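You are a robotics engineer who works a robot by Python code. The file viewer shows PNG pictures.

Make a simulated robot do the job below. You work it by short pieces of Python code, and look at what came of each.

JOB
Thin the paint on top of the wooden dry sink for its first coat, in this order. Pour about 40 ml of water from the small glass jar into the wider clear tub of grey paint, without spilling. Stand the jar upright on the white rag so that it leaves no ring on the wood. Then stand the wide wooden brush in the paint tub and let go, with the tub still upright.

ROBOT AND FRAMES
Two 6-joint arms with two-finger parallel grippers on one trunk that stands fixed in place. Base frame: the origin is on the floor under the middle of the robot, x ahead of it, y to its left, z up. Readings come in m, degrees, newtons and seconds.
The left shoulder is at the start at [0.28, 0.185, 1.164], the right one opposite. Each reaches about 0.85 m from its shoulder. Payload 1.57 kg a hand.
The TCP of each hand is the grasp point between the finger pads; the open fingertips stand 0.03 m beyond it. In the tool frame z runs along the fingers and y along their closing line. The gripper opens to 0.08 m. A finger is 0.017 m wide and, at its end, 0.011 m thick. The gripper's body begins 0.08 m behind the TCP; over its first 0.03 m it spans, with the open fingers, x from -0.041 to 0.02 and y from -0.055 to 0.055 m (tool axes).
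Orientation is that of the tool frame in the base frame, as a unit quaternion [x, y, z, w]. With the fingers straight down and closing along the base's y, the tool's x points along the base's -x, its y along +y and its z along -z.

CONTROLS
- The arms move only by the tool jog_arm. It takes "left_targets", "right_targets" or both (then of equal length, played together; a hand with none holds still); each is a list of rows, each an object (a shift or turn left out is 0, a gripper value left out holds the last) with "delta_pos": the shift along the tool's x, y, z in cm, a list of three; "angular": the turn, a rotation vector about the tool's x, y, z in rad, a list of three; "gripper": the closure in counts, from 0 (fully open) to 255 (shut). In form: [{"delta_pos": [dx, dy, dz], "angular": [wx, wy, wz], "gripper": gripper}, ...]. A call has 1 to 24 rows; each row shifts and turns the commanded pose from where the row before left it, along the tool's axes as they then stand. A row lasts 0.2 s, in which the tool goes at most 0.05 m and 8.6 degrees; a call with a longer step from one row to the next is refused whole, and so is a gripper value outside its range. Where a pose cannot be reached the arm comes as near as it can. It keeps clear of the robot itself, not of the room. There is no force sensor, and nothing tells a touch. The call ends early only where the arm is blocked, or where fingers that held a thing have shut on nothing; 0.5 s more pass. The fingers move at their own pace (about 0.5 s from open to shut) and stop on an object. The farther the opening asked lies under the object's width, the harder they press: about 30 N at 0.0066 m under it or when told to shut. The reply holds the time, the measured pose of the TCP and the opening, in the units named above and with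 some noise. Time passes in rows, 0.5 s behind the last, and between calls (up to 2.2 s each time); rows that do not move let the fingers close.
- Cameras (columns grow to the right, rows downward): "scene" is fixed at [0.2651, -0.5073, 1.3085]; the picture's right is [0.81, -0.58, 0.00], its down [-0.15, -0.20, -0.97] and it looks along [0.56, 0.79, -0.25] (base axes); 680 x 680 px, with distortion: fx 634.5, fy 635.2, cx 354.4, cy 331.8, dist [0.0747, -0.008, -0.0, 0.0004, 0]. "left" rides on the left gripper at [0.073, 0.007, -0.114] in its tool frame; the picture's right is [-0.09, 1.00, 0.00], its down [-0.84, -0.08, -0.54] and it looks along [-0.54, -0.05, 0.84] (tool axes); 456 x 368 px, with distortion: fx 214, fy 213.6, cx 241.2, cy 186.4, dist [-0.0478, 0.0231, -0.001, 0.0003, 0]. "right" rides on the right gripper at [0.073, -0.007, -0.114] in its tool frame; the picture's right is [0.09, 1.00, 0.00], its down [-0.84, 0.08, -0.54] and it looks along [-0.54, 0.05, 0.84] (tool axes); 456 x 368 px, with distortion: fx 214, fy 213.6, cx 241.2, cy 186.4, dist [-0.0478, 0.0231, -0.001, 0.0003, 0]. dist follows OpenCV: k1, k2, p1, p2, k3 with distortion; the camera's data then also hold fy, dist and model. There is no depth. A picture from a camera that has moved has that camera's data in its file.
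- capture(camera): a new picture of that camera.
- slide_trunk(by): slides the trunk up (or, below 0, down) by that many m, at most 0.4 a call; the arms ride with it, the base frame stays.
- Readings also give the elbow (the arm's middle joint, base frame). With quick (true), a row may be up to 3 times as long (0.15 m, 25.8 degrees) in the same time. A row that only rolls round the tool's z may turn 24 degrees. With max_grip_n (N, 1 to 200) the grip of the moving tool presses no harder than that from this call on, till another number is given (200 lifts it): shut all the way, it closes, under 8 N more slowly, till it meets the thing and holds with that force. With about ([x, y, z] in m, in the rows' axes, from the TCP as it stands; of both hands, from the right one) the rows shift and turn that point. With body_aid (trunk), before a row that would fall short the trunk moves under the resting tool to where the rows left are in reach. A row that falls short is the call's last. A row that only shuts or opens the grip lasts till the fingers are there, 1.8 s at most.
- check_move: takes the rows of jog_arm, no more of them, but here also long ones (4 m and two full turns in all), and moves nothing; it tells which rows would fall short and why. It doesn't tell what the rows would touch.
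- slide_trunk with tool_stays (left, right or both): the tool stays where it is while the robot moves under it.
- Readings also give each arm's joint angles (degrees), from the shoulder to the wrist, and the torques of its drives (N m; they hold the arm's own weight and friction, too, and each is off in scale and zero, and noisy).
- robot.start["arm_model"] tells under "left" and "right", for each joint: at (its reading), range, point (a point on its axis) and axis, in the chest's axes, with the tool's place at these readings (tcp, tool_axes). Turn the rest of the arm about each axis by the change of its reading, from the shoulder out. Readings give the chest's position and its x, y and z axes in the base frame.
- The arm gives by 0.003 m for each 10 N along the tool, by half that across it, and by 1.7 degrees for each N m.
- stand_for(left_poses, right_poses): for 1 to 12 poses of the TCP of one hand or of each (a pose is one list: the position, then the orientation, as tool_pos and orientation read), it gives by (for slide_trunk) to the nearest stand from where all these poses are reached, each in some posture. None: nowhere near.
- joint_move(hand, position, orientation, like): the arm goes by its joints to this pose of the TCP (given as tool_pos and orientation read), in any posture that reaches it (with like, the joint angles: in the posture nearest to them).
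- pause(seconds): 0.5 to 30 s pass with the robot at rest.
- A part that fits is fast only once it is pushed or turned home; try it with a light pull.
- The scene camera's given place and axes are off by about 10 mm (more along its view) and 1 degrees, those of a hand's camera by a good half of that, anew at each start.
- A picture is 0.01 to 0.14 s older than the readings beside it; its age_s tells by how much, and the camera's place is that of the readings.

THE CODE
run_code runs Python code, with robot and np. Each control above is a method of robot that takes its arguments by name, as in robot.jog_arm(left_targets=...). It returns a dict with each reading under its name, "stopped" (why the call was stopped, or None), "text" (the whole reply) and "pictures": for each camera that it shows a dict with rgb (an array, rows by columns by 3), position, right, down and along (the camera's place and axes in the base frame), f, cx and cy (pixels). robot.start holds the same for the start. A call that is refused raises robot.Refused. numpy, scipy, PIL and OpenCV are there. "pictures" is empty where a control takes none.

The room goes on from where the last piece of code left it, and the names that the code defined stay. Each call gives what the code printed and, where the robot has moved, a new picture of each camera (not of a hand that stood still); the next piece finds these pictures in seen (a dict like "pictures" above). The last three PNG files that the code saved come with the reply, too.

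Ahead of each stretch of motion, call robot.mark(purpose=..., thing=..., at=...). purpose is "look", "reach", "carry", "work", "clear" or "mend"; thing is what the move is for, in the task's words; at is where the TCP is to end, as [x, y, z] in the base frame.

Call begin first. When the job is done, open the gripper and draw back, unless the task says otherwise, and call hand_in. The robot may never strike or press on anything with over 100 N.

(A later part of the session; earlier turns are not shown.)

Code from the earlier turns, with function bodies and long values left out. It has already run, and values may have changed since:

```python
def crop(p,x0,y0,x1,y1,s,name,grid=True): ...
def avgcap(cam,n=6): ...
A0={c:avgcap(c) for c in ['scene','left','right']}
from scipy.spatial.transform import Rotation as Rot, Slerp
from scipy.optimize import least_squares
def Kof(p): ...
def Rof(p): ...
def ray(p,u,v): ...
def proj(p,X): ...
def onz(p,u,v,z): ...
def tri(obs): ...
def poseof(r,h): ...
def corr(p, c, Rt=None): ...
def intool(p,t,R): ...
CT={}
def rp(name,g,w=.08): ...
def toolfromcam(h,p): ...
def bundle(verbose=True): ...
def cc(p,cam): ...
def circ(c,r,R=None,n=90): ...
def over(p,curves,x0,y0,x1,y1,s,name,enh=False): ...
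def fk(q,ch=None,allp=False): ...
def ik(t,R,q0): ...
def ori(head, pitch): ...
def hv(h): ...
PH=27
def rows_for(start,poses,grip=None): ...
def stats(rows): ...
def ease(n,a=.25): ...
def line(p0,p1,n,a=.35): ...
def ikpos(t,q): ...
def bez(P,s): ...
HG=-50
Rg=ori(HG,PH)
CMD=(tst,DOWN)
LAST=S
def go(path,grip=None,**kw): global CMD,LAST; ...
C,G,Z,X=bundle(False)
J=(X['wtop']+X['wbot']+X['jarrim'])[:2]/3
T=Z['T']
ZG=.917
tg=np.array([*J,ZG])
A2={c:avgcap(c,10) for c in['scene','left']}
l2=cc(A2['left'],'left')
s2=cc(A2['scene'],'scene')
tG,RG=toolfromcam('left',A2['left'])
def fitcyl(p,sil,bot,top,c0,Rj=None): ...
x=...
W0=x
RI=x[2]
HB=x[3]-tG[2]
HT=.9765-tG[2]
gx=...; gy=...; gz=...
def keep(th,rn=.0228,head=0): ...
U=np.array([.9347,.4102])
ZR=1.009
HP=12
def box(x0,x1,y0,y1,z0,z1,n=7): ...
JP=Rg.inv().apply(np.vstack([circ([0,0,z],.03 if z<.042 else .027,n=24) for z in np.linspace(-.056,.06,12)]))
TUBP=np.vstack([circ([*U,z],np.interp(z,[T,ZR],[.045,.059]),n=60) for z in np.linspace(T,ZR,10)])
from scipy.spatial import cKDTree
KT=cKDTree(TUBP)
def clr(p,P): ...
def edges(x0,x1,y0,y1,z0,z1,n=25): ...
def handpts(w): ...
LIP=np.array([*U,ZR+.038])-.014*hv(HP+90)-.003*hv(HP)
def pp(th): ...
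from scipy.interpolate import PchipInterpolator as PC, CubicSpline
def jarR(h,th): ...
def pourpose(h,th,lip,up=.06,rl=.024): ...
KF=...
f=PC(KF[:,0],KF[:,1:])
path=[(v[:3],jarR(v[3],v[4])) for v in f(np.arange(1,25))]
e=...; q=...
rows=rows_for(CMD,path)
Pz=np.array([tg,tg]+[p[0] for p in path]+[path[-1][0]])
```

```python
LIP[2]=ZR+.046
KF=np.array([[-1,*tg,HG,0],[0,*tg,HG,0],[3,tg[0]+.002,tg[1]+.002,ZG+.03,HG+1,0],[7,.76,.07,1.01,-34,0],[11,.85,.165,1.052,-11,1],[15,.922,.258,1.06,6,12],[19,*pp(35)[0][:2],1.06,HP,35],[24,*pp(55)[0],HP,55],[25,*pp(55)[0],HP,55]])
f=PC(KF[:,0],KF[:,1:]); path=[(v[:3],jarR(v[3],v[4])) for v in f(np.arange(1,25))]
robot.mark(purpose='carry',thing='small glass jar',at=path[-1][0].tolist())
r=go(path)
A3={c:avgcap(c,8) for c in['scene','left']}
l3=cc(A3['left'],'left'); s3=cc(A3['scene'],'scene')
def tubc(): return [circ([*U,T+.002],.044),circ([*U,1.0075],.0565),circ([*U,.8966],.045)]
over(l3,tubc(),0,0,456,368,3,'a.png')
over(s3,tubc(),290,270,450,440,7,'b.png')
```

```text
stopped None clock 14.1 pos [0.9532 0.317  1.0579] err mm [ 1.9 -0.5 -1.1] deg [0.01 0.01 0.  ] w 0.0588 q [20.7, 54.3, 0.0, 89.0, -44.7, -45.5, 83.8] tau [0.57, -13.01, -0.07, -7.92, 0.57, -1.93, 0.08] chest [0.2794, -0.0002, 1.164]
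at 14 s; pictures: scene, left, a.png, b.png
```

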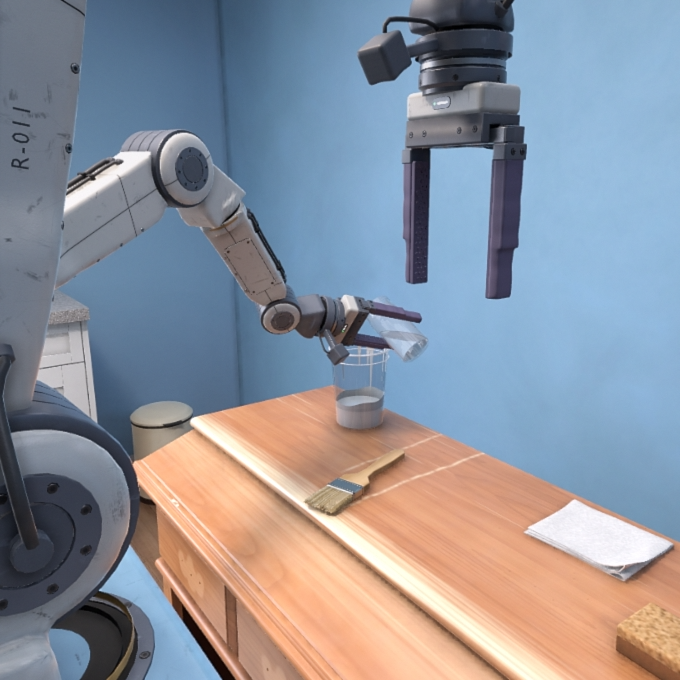

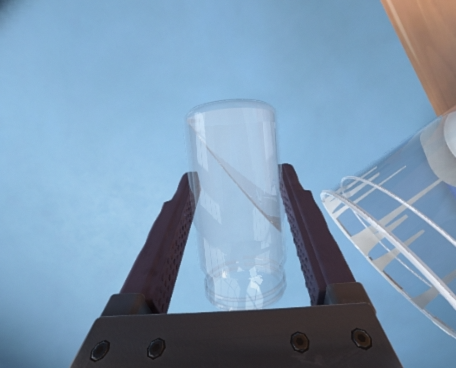

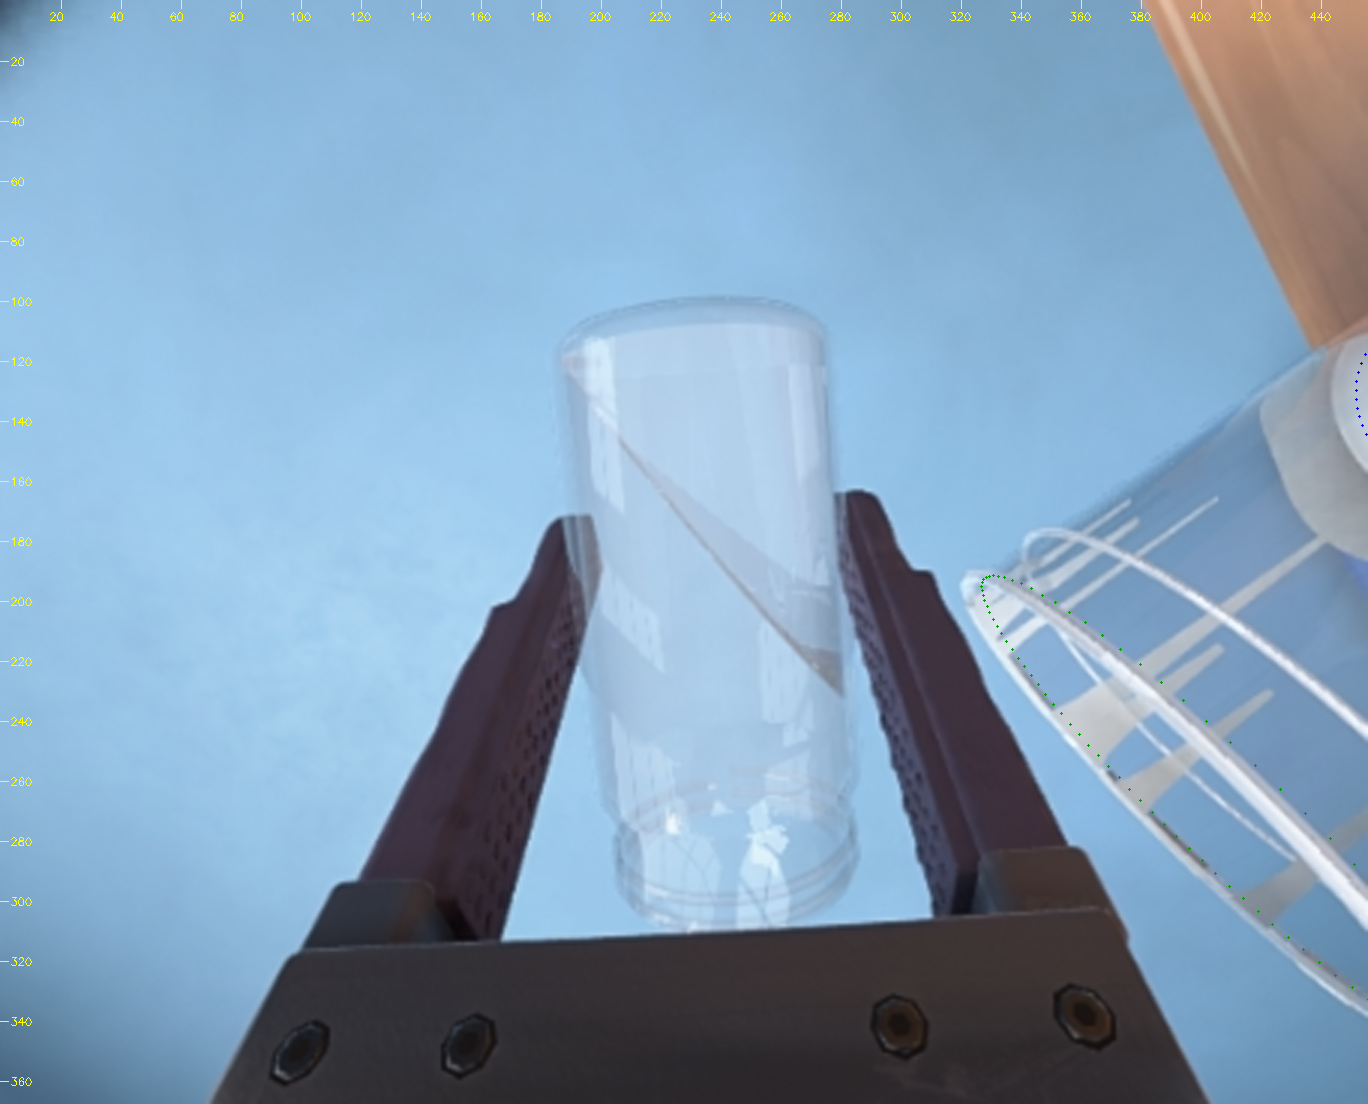

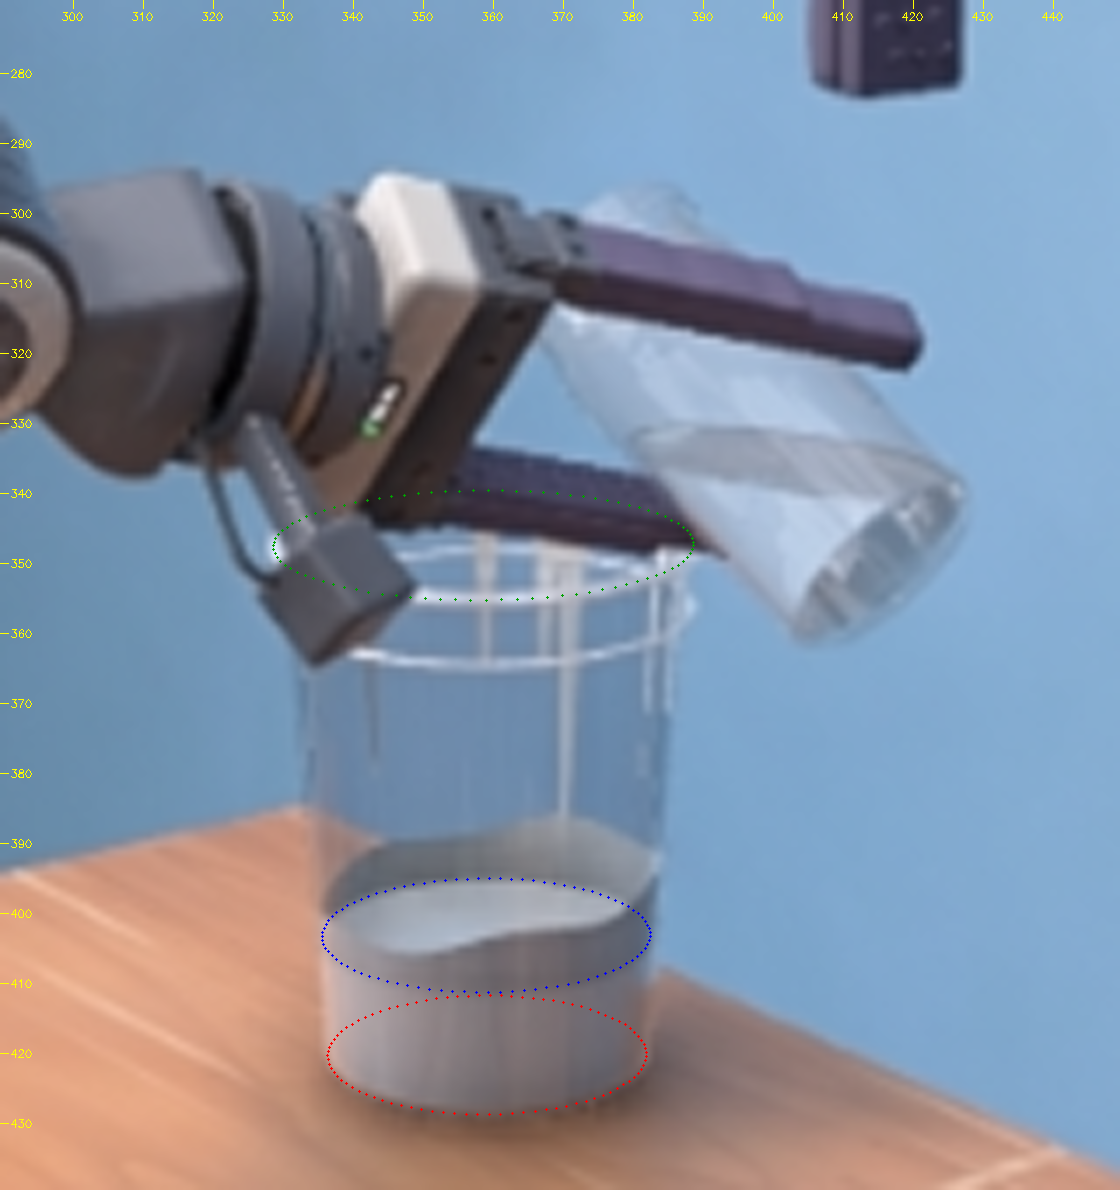

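```python
JO=RG.inv().apply(np.array([W0[0],W0[1],tG[2]])-tG); JR=RG.inv()   # jar frame in tool frame
def tcam(p):
    q=corr(CT['left'],C['left']); q['rgb']=p['rgb']; return q
RN=.0235
def rin(z): return np.interp(z,[HB,.955-tG[2],.963-tG[2],HT],[RI,RI,RN,RN])
msk=gx**2+gy**2<rin(gz)**2; VOX=np.c_[gx[msk],gy[msk],gz[msk]]
def waterline(Rtool,V):
    n=(Rtool*JR).inv().apply([0,0,1.]); h=np.sort(VOX@n)[int(V/.05**3)]
    P=[]; m=np.hypot(n[0],n[1]); a0=np.arctan2(n[1],n[0])
    for z in np.linspace(HB,HT,70):
        c=(h-n[2]*z)/(m*rin(z))
        if abs(c)<=1: P+=[[rin(z)*np.cos(a0+s*np.arccos(c)),rin(z)*np.sin(a0+s*np.arccos(c)),z] for s in(1,-1)]
    return JO+JR.apply(P),h-(HT*n[2]-RN*m),np.degrees(np.arccos(n[2]))
def jc(z,r): return JO+JR.apply(circ([0,0,z],r))
t3,R3=toolfromcam('left',A3['left'])
over(tcam(A3['left']),[waterline(R3,78)[0],jc(HB,RI),jc(HT,.025),jc(.963-tG[2],.025)],170,90,310,320,5,'a.png',enh=2.5)
over(tcam(A3['left']),[],190,235,300,320,10,'b.png',enh=4)
def prof(p): return p['rgb'][386:416,353:365].astype(float).mean((1,2))
for A in(A0,A2,A3): print(prof(A['scene']).round(0))
print([proj(s3,circ([*U,z],.045))[:,1].min().round(2) for z in(.8966,.9029)],[proj(s3,circ([*U,z],.045))[:,1].max().round(2) for z in(.8966,.9029)])
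```

```text
[139. 140. 139. 134. 128. 127. 123. 122. 119. 129. 169. 172. 173. 175. 180. 182. 184. 174. 156. 141. 136. 136. 136. 131. 131. 135. 147. 151. 152. 152.]
[139. 140. 140. 135. 129. 129. 125. 123. 121. 131. 170. 174. 175. 177. 182. 185. 187. 177. 159. 145. 141. 140. 140. 136. 136. 140. 152. 156. 157. 158.]
[139. 139. 137. 129. 121. 121. 117. 115. 113. 124. 165. 168. 169. 171. 176. 179. 181. 167. 142. 120. 113. 114. 113. 109. 109. 112. 120. 124. 125. 125.]
[np.float64(395.03), np.float64(392.02)] [np.float64(411.26), np.float64(408.04)]
at 14 s; pictures: a.png, b.png
```

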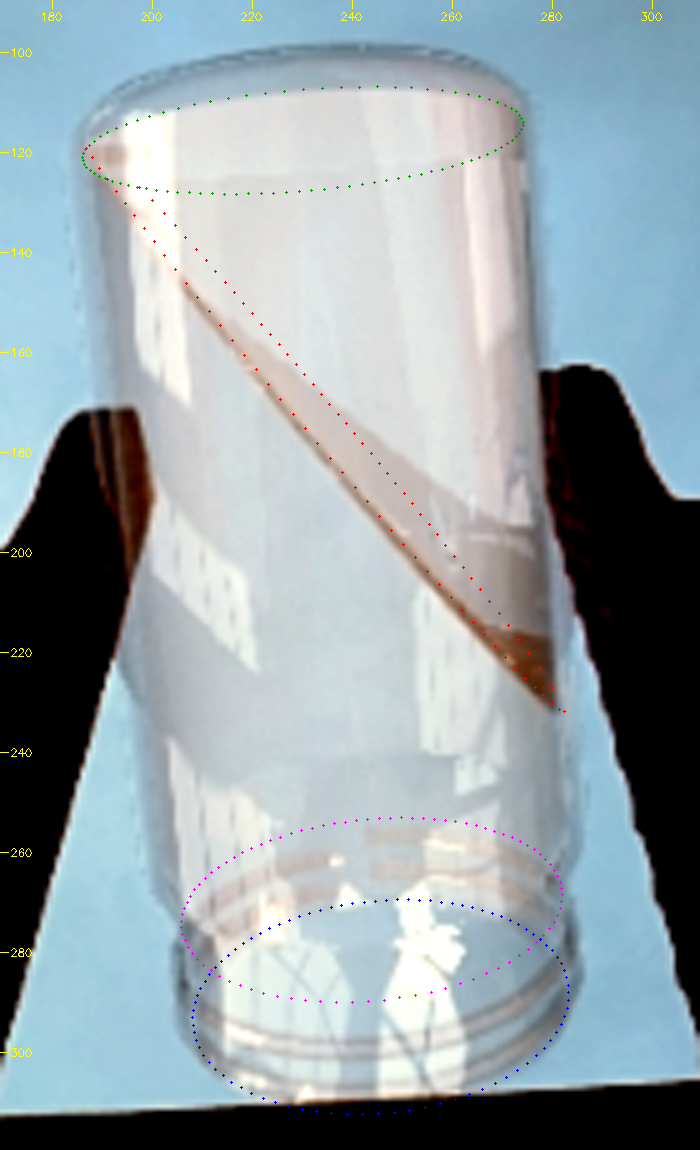

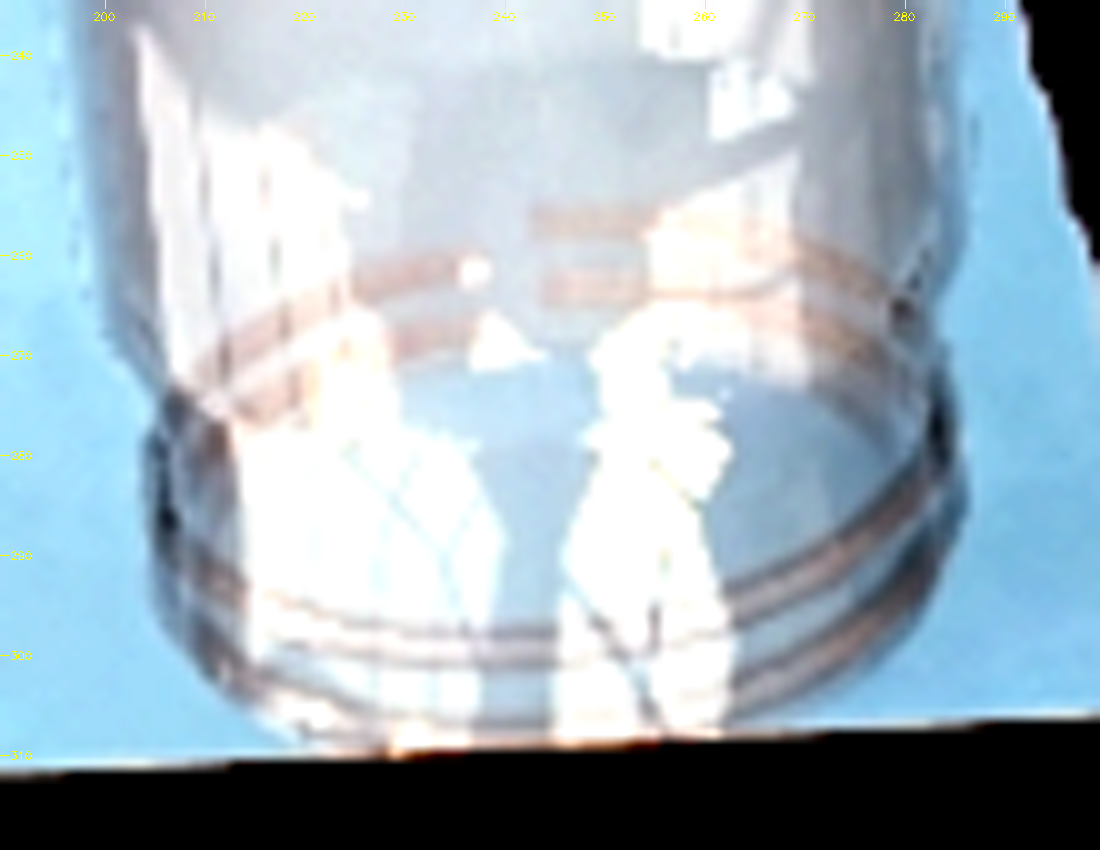

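```python
LIP+=np.array([0,-.001,.001])
ths=PC([-1,0,4,8,16,17],[55,55,63,71.5,78.5,78.5])(np.arange(1,17))
path=[pp(t) for t in ths]
robot.mark(purpose='work',thing='pour water from the small glass jar into the paint tub',at=pp(82)[0].tolist())
r=go(path)
def edge(p):
    a=prof(p); i=np.argmax(np.diff(a[:13])); lo=a[i-1]; hi=a[i+2]; return 386+i+1.5-np.sum((a[i:i+2]-lo)/(hi-lo))
def look(Vs,n=4):
    A={c:avgcap(c,n) for c in['scene','left']}; t,R=toolfromcam('left',A['left'])
    W=[waterline(R,V) for V in Vs]; print([(V,round(w[1]*1000,1),round(w[2],1)) for V,w in zip(Vs,W)])
    over(tcam(A['left']),[w[0][::1] for w in W],190,90,340,320,5,'a.png',enh=2)
    over(cc(A['scene'],'scene'),[],310,285,440,440,7,'b.png')
    print(prof(A['scene']).round(0),edge(A['scene']),edge(A3['scene']),'ml',(edge(A3['scene'])-edge(A['scene']))/3.0*40)
    return A
A4=look([79,60,40])
```

```text
stopped None clock 17.5 pos [0.9476 0.3345 1.067 ] err mm [-0.3  1.9 -1.7] deg [0.16 0.2  0.17] w 0.0588 q [24.3, 58.5, 0.0, 86.4, -47.0, -58.4, 104.7] tau [0.79, -13.13, -0.23, -7.83, 0.48, -1.99, 0.09] chest [0.2794, -0.0003, 1.164]
[(79, np.float64(4.4), np.float64(78.5)), (60, np.float64(0.7), np.float64(78.5)), (40, np.float64(-3.7), np.float64(78.5))]
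[139. 139. 137. 129. 122. 120. 115. 114. 114. 122. 167. 169. 168. 168. 169. 167. 160. 146. 129. 118. 116. 116. 115. 113. 113. 114. 123. 126. 126. 126.] 395.38676396577756 395.36258776328987 ml -0.3223493665025975
at 22 s; pictures: scene, left, a.png, b.png
```

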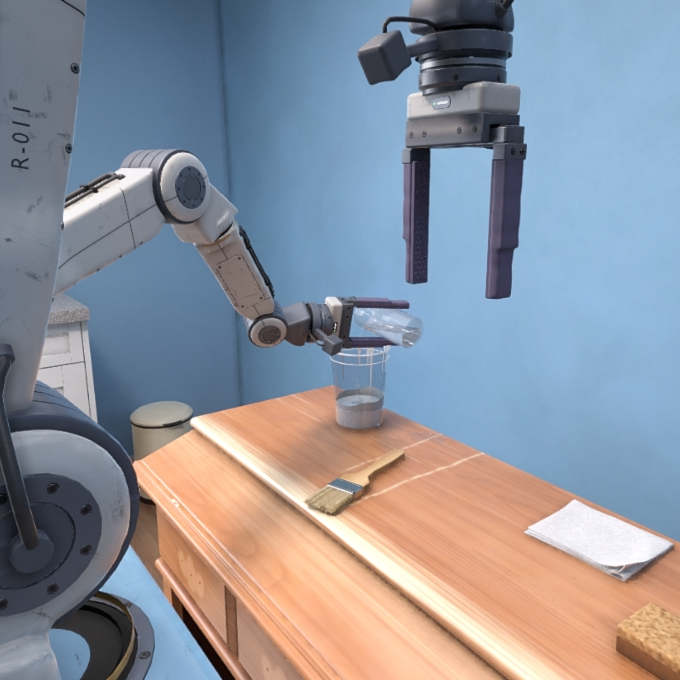

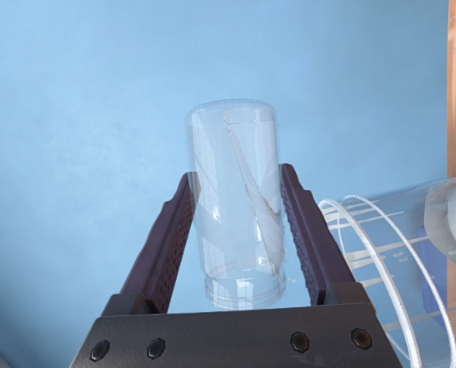

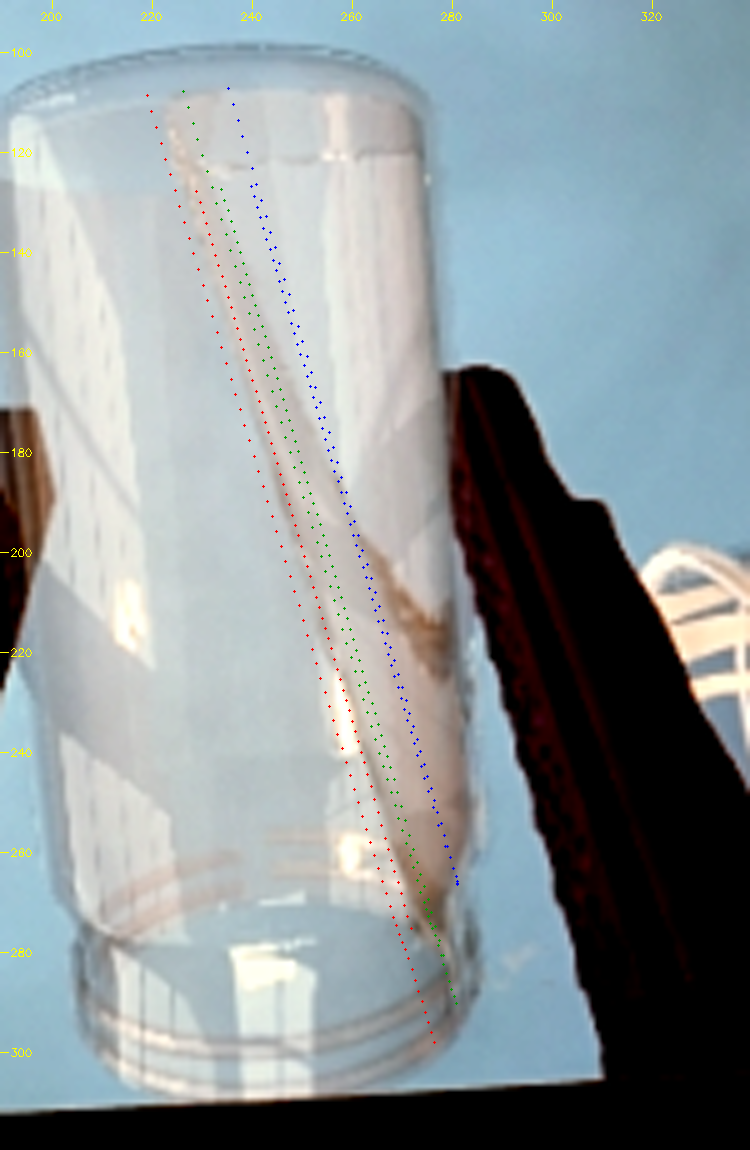

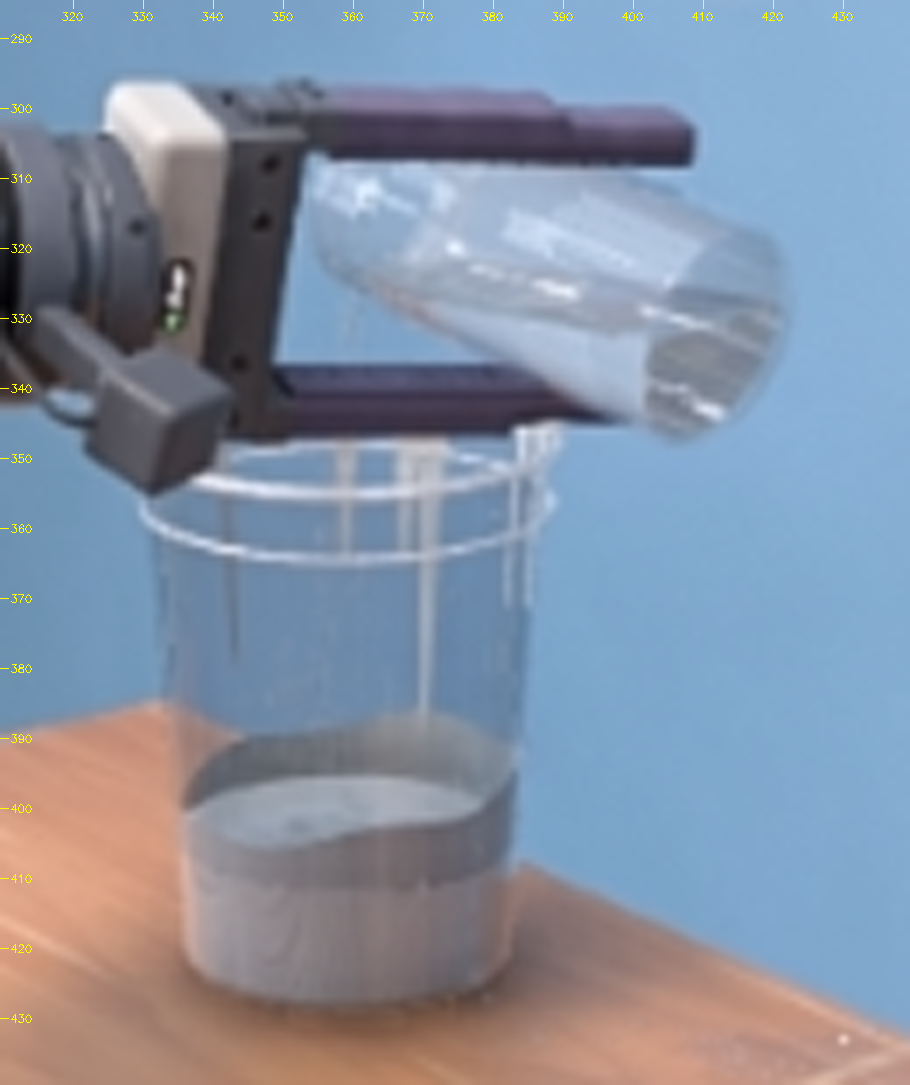

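```python
ims=[A3['scene']['rgb'],A4['scene']['rgb'],seen['scene']['rgb']]
im=np.vstack([i[415:460,370:470] for i in ims]); crop(im,0,0,100,135,9,'a.png',grid=False)
over(cc(seen['scene'],'scene'),[],310,285,450,455,7,'b.png',enh=1.5)
t,R=toolfromcam('left',seen['left'])
over(tcam(seen['left']),[waterline(R,V)[0] for V in(79,60)],190,90,456,368,4,'c.png',enh=1.7)
print(edge(seen['scene']),prof(seen['scene']).round(0)); B4=dict(seen)
print(proj(s3,[[.958,.28,T]]),onz(s3,420,436,T),onz(s3,430,433,T))
```

```text
394.63930832927423 [140. 139. 137. 129. 121. 120. 116. 114. 118. 159. 171. 171. 169. 169. 165. 158. 148. 142. 138. 121. 116. 115. 115. 113. 114. 117. 124. 126. 126. 127.]
[[412.4612 439.7776]] [0.9802 0.2848 0.8598] [1.0041 0.2843 0.8598]
at 22 s; pictures: a.png, b.png, c.png
```

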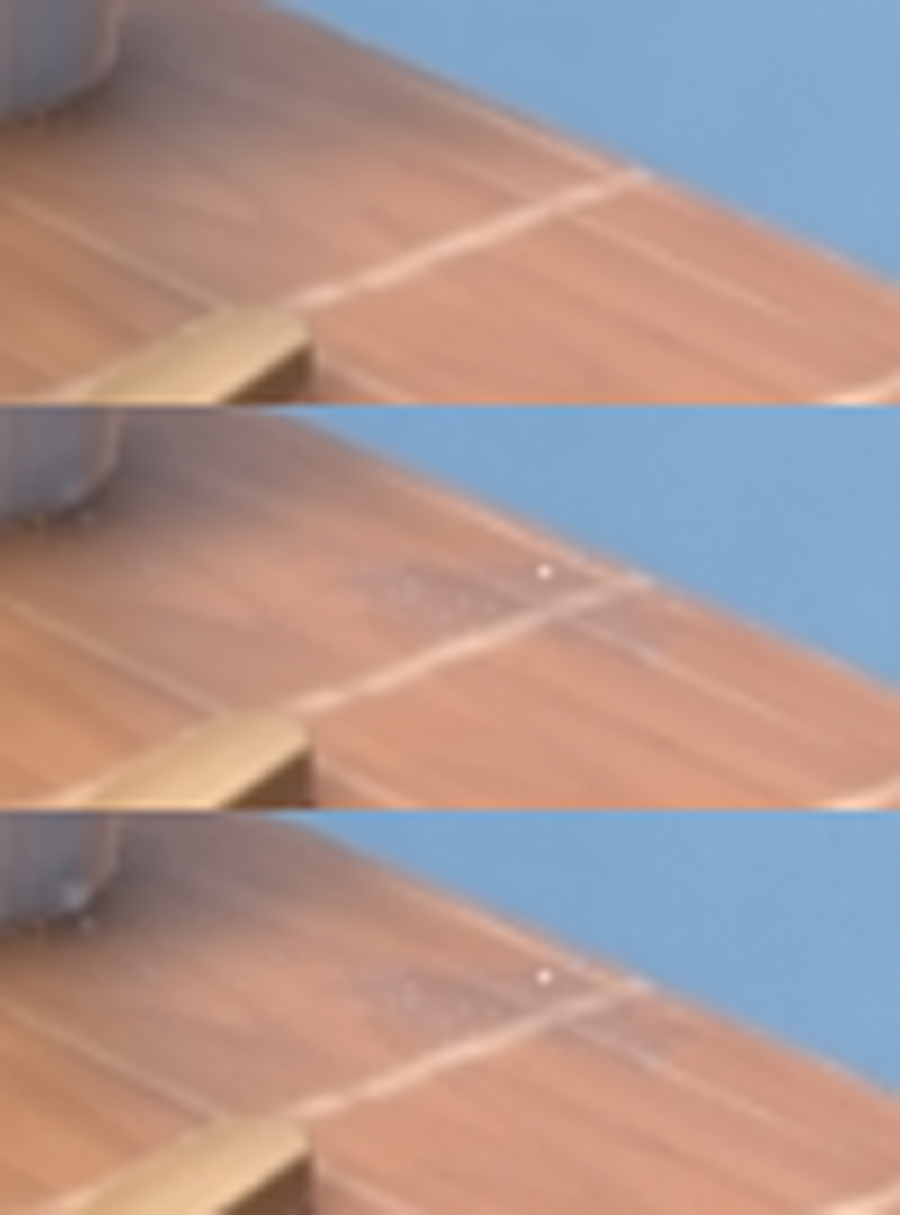

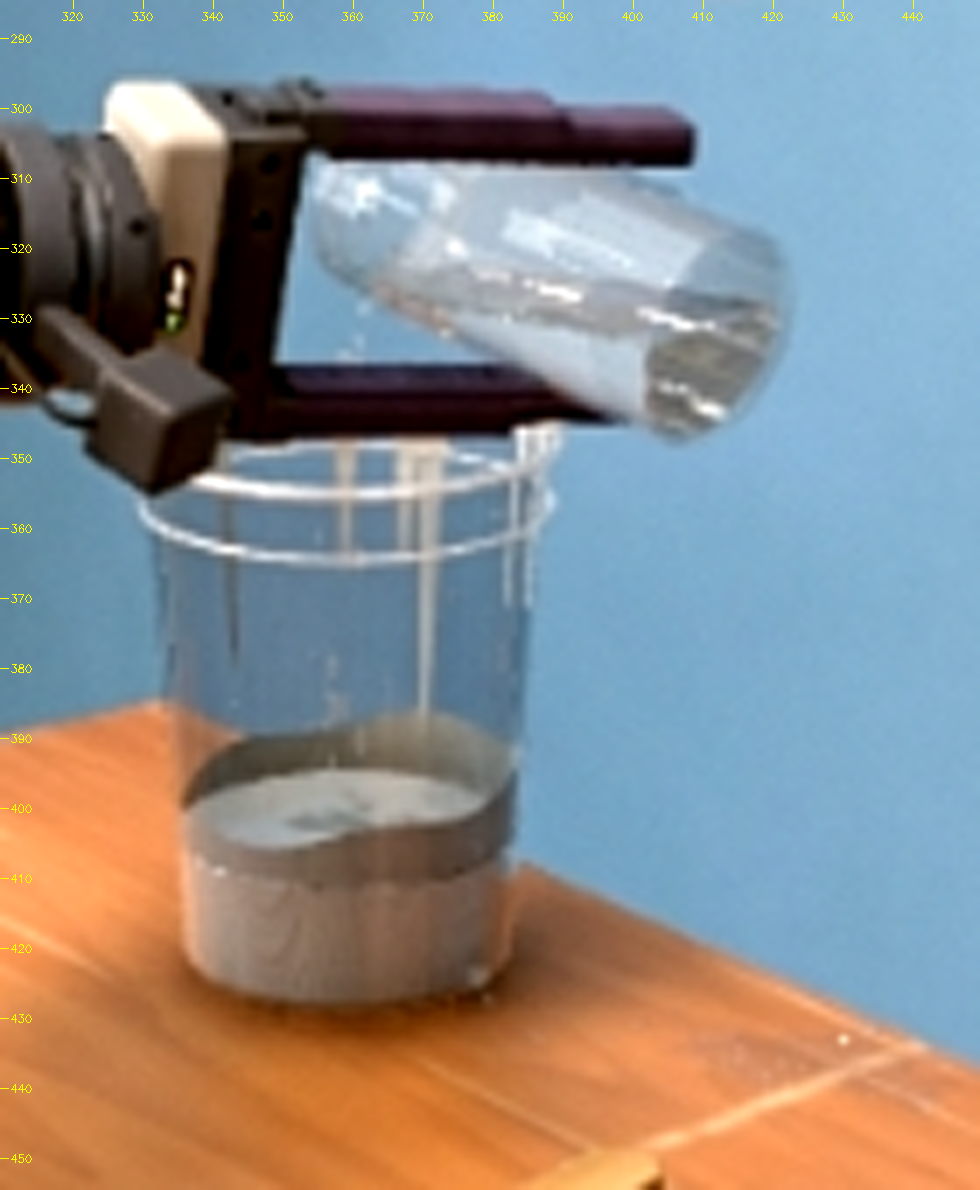

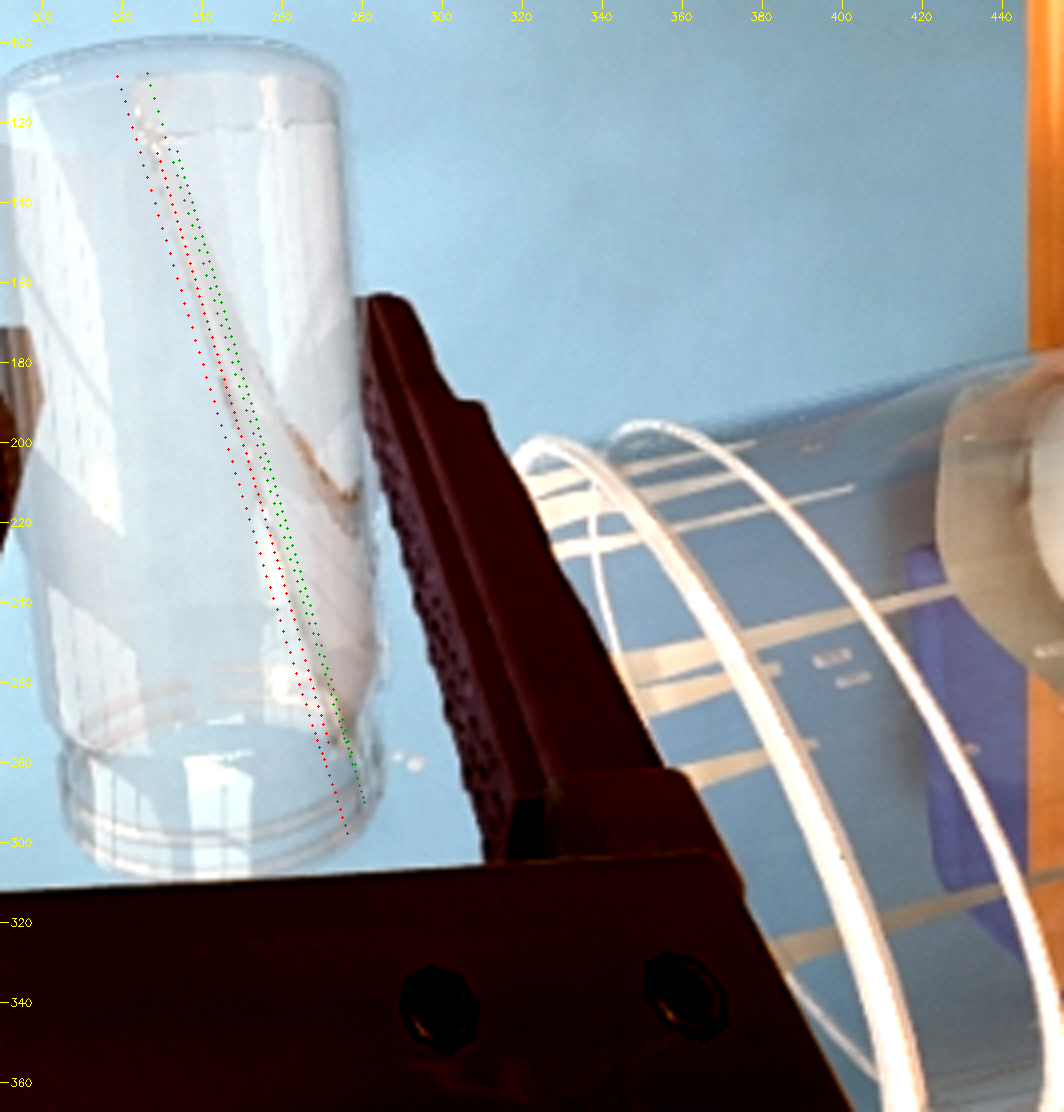

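```python
def enh(im,k): im=im.astype(float); return np.clip((im-np.median(im,(0,1)))*k+150,0,255).astype(np.uint8)
im=np.hstack([enh(A['left']['rgb'][190:310,262:302],3) for A in(A3,A4,B4)]); crop(im,0,0,120,120,9,'a.png',grid=False)
im=np.hstack([enh(A['left']['rgb'][90:180,255:305],4) for A in(A3,A4,B4)]); crop(im,0,0,150,90,8,'b.png',grid=False)
im=np.vstack([enh(A['left']['rgb'][60:200,255:456],4) for A in(A4,B4)]); crop(im,0,0,201,280,4,'c.png',grid=False)
```

```text
at 22 s; pictures: a.png, b.png, c.png
```

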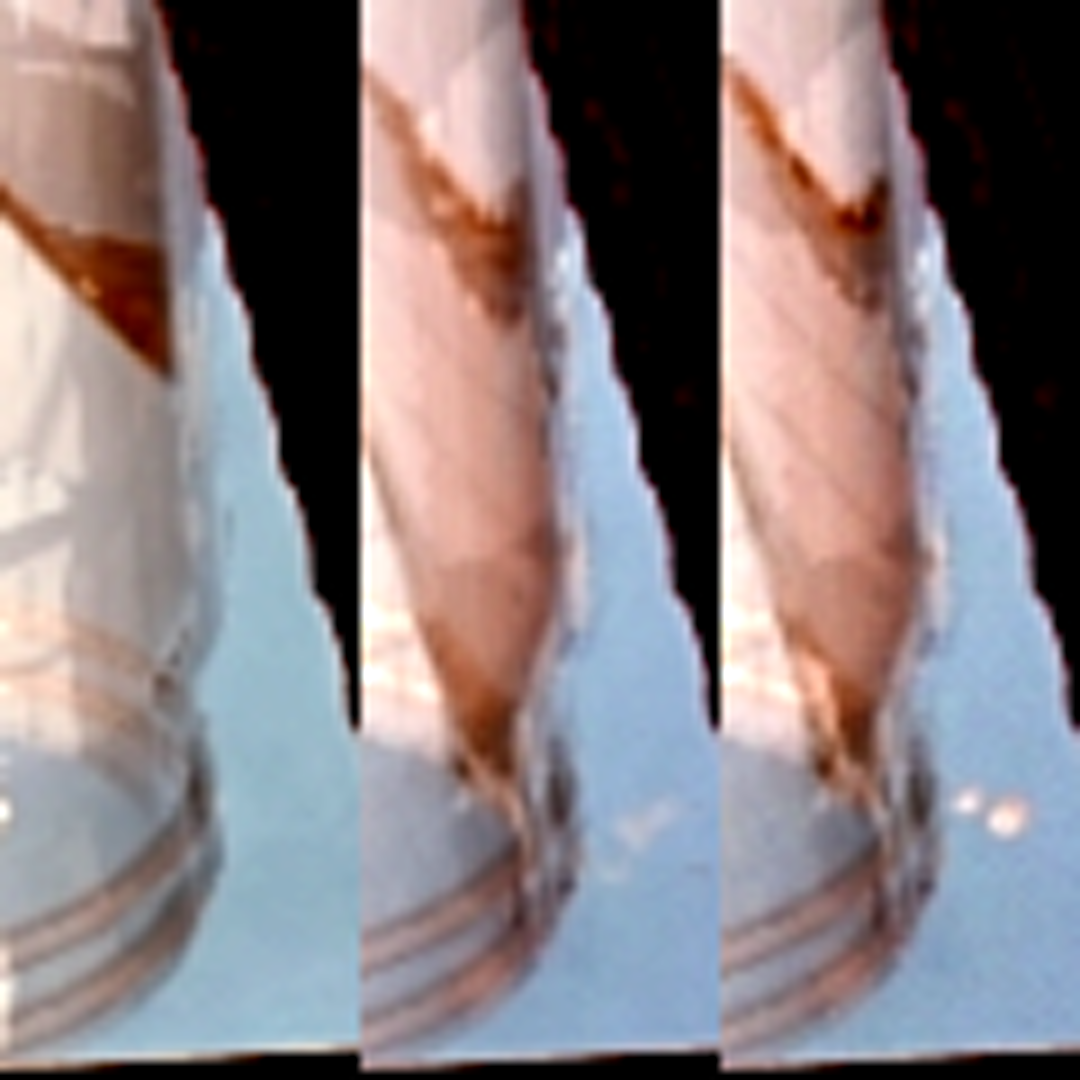

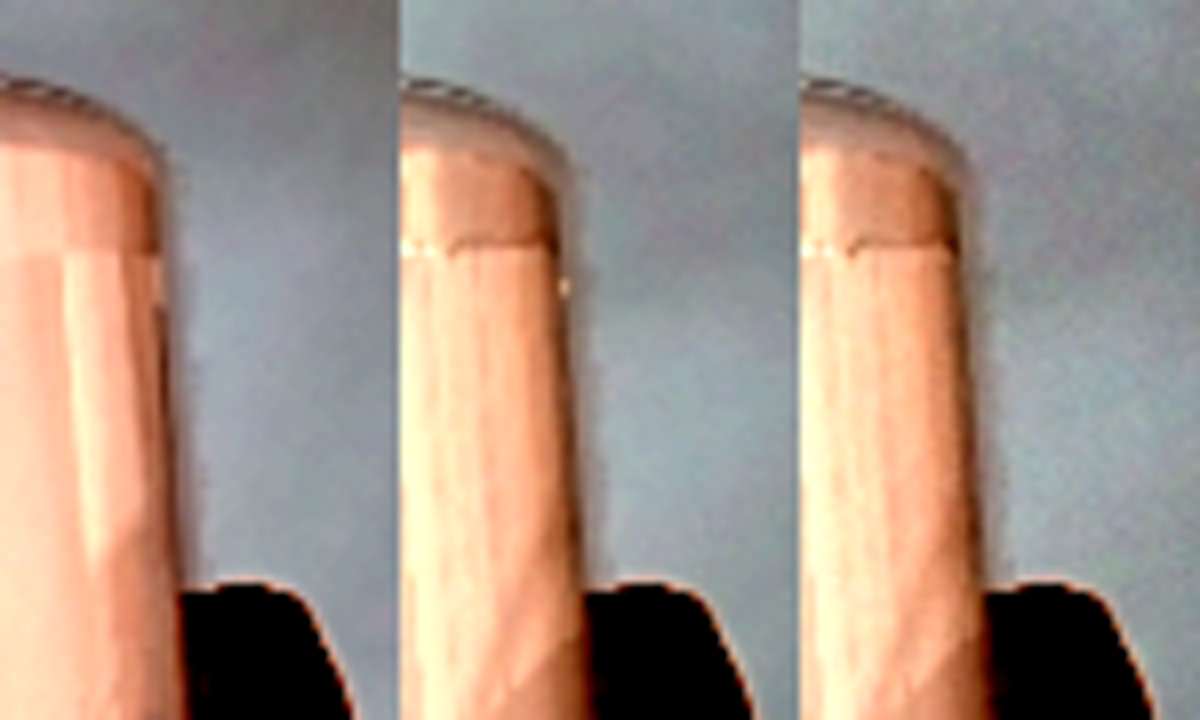

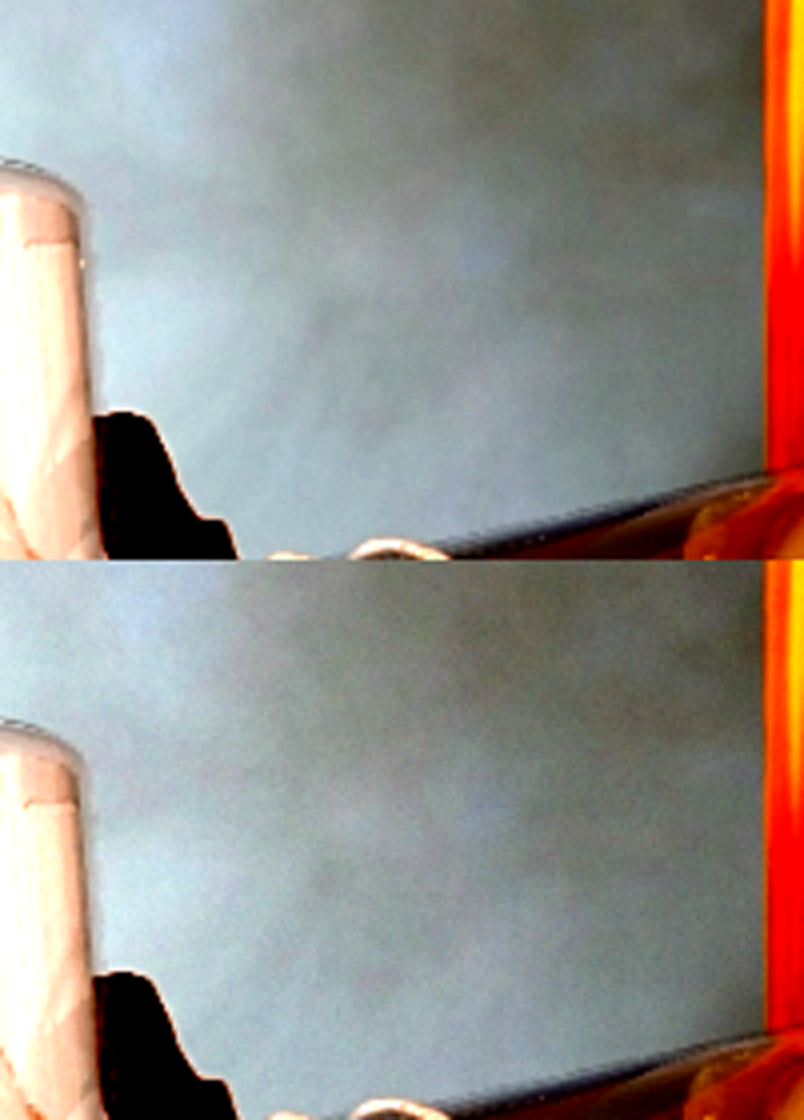

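```python
from scipy.ndimage import map_coordinates, gaussian_filter
import time
def mklines(Rtool,Vs,rows=np.arange(112,250,2.)):
    q=corr(CT['left'],C['left']); L=[]
    for V in Vs:
        uv=proj(q,waterline(Rtool,V)[0]); a=uv[0::2]; b=uv[1::2]
        ua=np.interp(rows,a[:,1],a[:,0],left=999,right=999); ub=np.interp(rows,b[:,1],b[:,0],left=999,right=999); L.append(np.minimum(ua,ub))
    return np.array(Vs),rows,np.array(L)
def gauge(rgb,ML):
    Vs,rows,L=ML; im=rgb.astype(float); d=gaussian_filter(im[...,0]-im[...,2],.6); rr=np.broadcast_to(rows,L.shape)
    sc_=np.clip(map_coordinates(d,[rr,L+1],order=1)-map_coordinates(d,[rr,L-1],order=1),-25,25).mean(1)
    return Vs[np.argmax(sc_)],sc_.max().round(1),sc_
ML=mklines(toolfromcam('left',A4['left'])[1],np.arange(50,86,1.))
for A in(A4,B4): g_=gauge(A['left']['rgb'],ML); print(g_[0],g_[1],g_[2].round(0))
ML3=mklines(R3,np.arange(70,90,1.),np.arange(130,220,2.)); print(gauge(A3['left']['rgb'],ML3))
TH=85.5
ML85=mklines(pp(TH)[1],np.arange(25,72,1.))
# flow model
tab={th:np.sort(VOX@np.array([-np.sin(np.radians(th)),0,np.cos(np.radians(th))]))[::400]-(HT*np.cos(np.radians(th))-RN*np.sin(np.radians(th))) for th in range(70,90)}
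def head(th,V):
    th=np.clip(th,70,88.9); i=int(th); k=V/.05; return 1000*((i+1-th)*np.interp(k,np.arange(len(tab[i])),tab[i])+(th-i)*np.interp(k,np.arange(len(tab[i])),tab[i+1]))
def sim(ts,ths,V,k,h0,tend):
    out=[]
    for t in np.arange(0,tend,.02):
        V-=k*max(0,head(np.interp(t,ts,ths),V)-h0)**2*.02; out.append(V)
    return np.array(out)
for k,h0 in((.45,1.2),(.45,1.5),(.3,1.),(.2,.5),(.7,1.8)):
    o=sim(np.arange(1,17)*.2+.33,ths,80,k,h0,7.9); o2=sim([.33,.93],[78.5,TH],o[-1],k,h0,6)
    print(k,h0,o[[225,320,-1]].round(1),o2[49::25].round(1))
```

```text
75.0 7.4 [-0. -0. -0. -1. -1. -1. -1. -1. -1. -1. -1. -2. -2. -2. -2. -1. -1. -0.  1.  2.  3.  4.  6.  7.  7.  7.  7.  6.  6.  5.  4.  3.  2.  2.  1.  1.]
75.0 7.4 [-0. -0. -1. -1. -1. -1. -1. -1. -1. -2. -2. -2. -2. -2. -2. -2. -1. -0.  1.  2.  3.  5.  6.  7.  7.  7.  7.  6.  5.  5.  4.  3.  2.  2.  1.  1.]
(np.float64(82.0), np.float64(9.7), array([-1.0533, -1.3771, -2.1016, -3.1284, -4.1961, -4.8943, -4.6983, -3.1827, -0.3275,  3.2638,  6.6778,  9.0005,  9.7133,  8.965 ,  7.2339,  5.2208,  3.3684,
        1.9981,  1.1693,  0.7252]))
0.45 1.2 [74.7 71.1 69.5] [60.9 52.  46.5 42.9 40.4 38.5 37.  35.9 34.9 34.2 33.5]
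0.45 1.5 [75.5 72.3 70.8] [62.3 53.5 48.  44.4 41.8 39.9 38.5 37.3 36.3 35.6 34.9]
0.3 1.0 [75.6 72.2 70.5] [63.6 55.9 50.7 46.9 44.  41.8 40.1 38.6 37.4 36.4 35.6]
0.2 0.5 [75.9 72.5 70.6] [65.  58.5 53.7 49.9 46.9 44.5 42.5 40.8 39.4 38.2 37.2]
0.7 1.8 [74.9 71.8 70.5] [59.8 49.7 44.5 41.3 39.1 37.6 36.5 35.6 34.9 34.4 33.9]
at 22 s; pictures: none, as the robot has not moved
```

```python
back=[pp(t) for t in(80,72,64.5,59,56,55)]
r=go([pp(81.5),pp(84.5),pp(TH)]); c0=r['clock']; LOG=[]
try:
    for i in range(8):
        if i==0 and 'left' in r['pictures']: rr=r
        else: rr=robot.capture(camera='left')
        p=rr['pictures']['left']; V,sco,_=gauge(p['rgb'],ML85); tt=rr.get('clock',c0+.55*(i+1))-c0
        LOG.append((tt,V,sco,p))
        if (V<=45 and sco>2.5 and tt>.4) or tt>3.0: break
finally:
    r=go(back)
print([(round(a,1),b,c) for a,b,c,_ in LOG])
A5=look([42,38],n=6)
print(gauge(A5['left']['rgb'],mklines(toolfromcam('left',A5['left'])[1],np.arange(30,56,1.),np.arange(115,185,2.))))
crop(np.hstack([LOG[0][3]['rgb'][90:368,170:],LOG[-1][3]['rgb'][90:368,170:]]),0,0,572,278,2,'c.png',grid=False)
```

```text
stopped None clock 25.8 pos [0.9474 0.3351 1.0735] err mm [-0.1  0.6 -1.7] deg [-0.02  0.28  0.11] w 0.0588 q [24.8, 59.5, 0.0, 85.7, -46.3, -61.9, 110.5] tau [-0.72, -13.82, -0.18, -6.89, 0.65, -1.76, 0.03] chest [0.2794, -0.0003, 1.164]
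stopped None clock 28.7 pos [0.9522 0.317  1.0581] err mm [ 0.9  0.5 -1.9] deg [ 0.05  0.07 -0.04] w 0.0588 q [20.5, 54.0, 0.0, 89.3, -44.6, -45.3, 83.8] tau [0.03, -12.96, -0.11, -7.4, 0.53, -1.82, 0.04] chest [0.2794, -0.0003, 1.164]
[(0.6, np.float64(61.0), np.float64(4.1)), (1.1, np.float64(36.0), np.float64(4.6))]
[(42, np.float64(-34.6), np.float64(55.1)), (38, np.float64(-36.0), np.float64(55.1))]
[139. 139. 142. 140. 135. 139. 165. 178. 181. 182. 180. 179. 167. 146. 138. 163. 185. 168. 139. 120. 114. 115. 128. 126. 124. 124. 125. 125. 126. 126.] 391.7107279693487 395.36258776328987 ml 48.69146391921579
(np.float64(39.0), np.float64(11.4), array([-4.0952, -5.1696, -5.4802, -4.6741, -2.7466,  0.222 ,  3.8594,  7.4453, 10.2112, 11.4024, 10.8348,  8.8097,  5.7607,  2.852 ,  1.1249,  0.4146,  0.22  ,
        0.0799, -0.0415, -0.0948, -0.0916, -0.1493, -0.234 , -0.2393, -0.2386, -0.2115]))
at 29 s; pictures: scene, left, a.png, b.png, c.png
```

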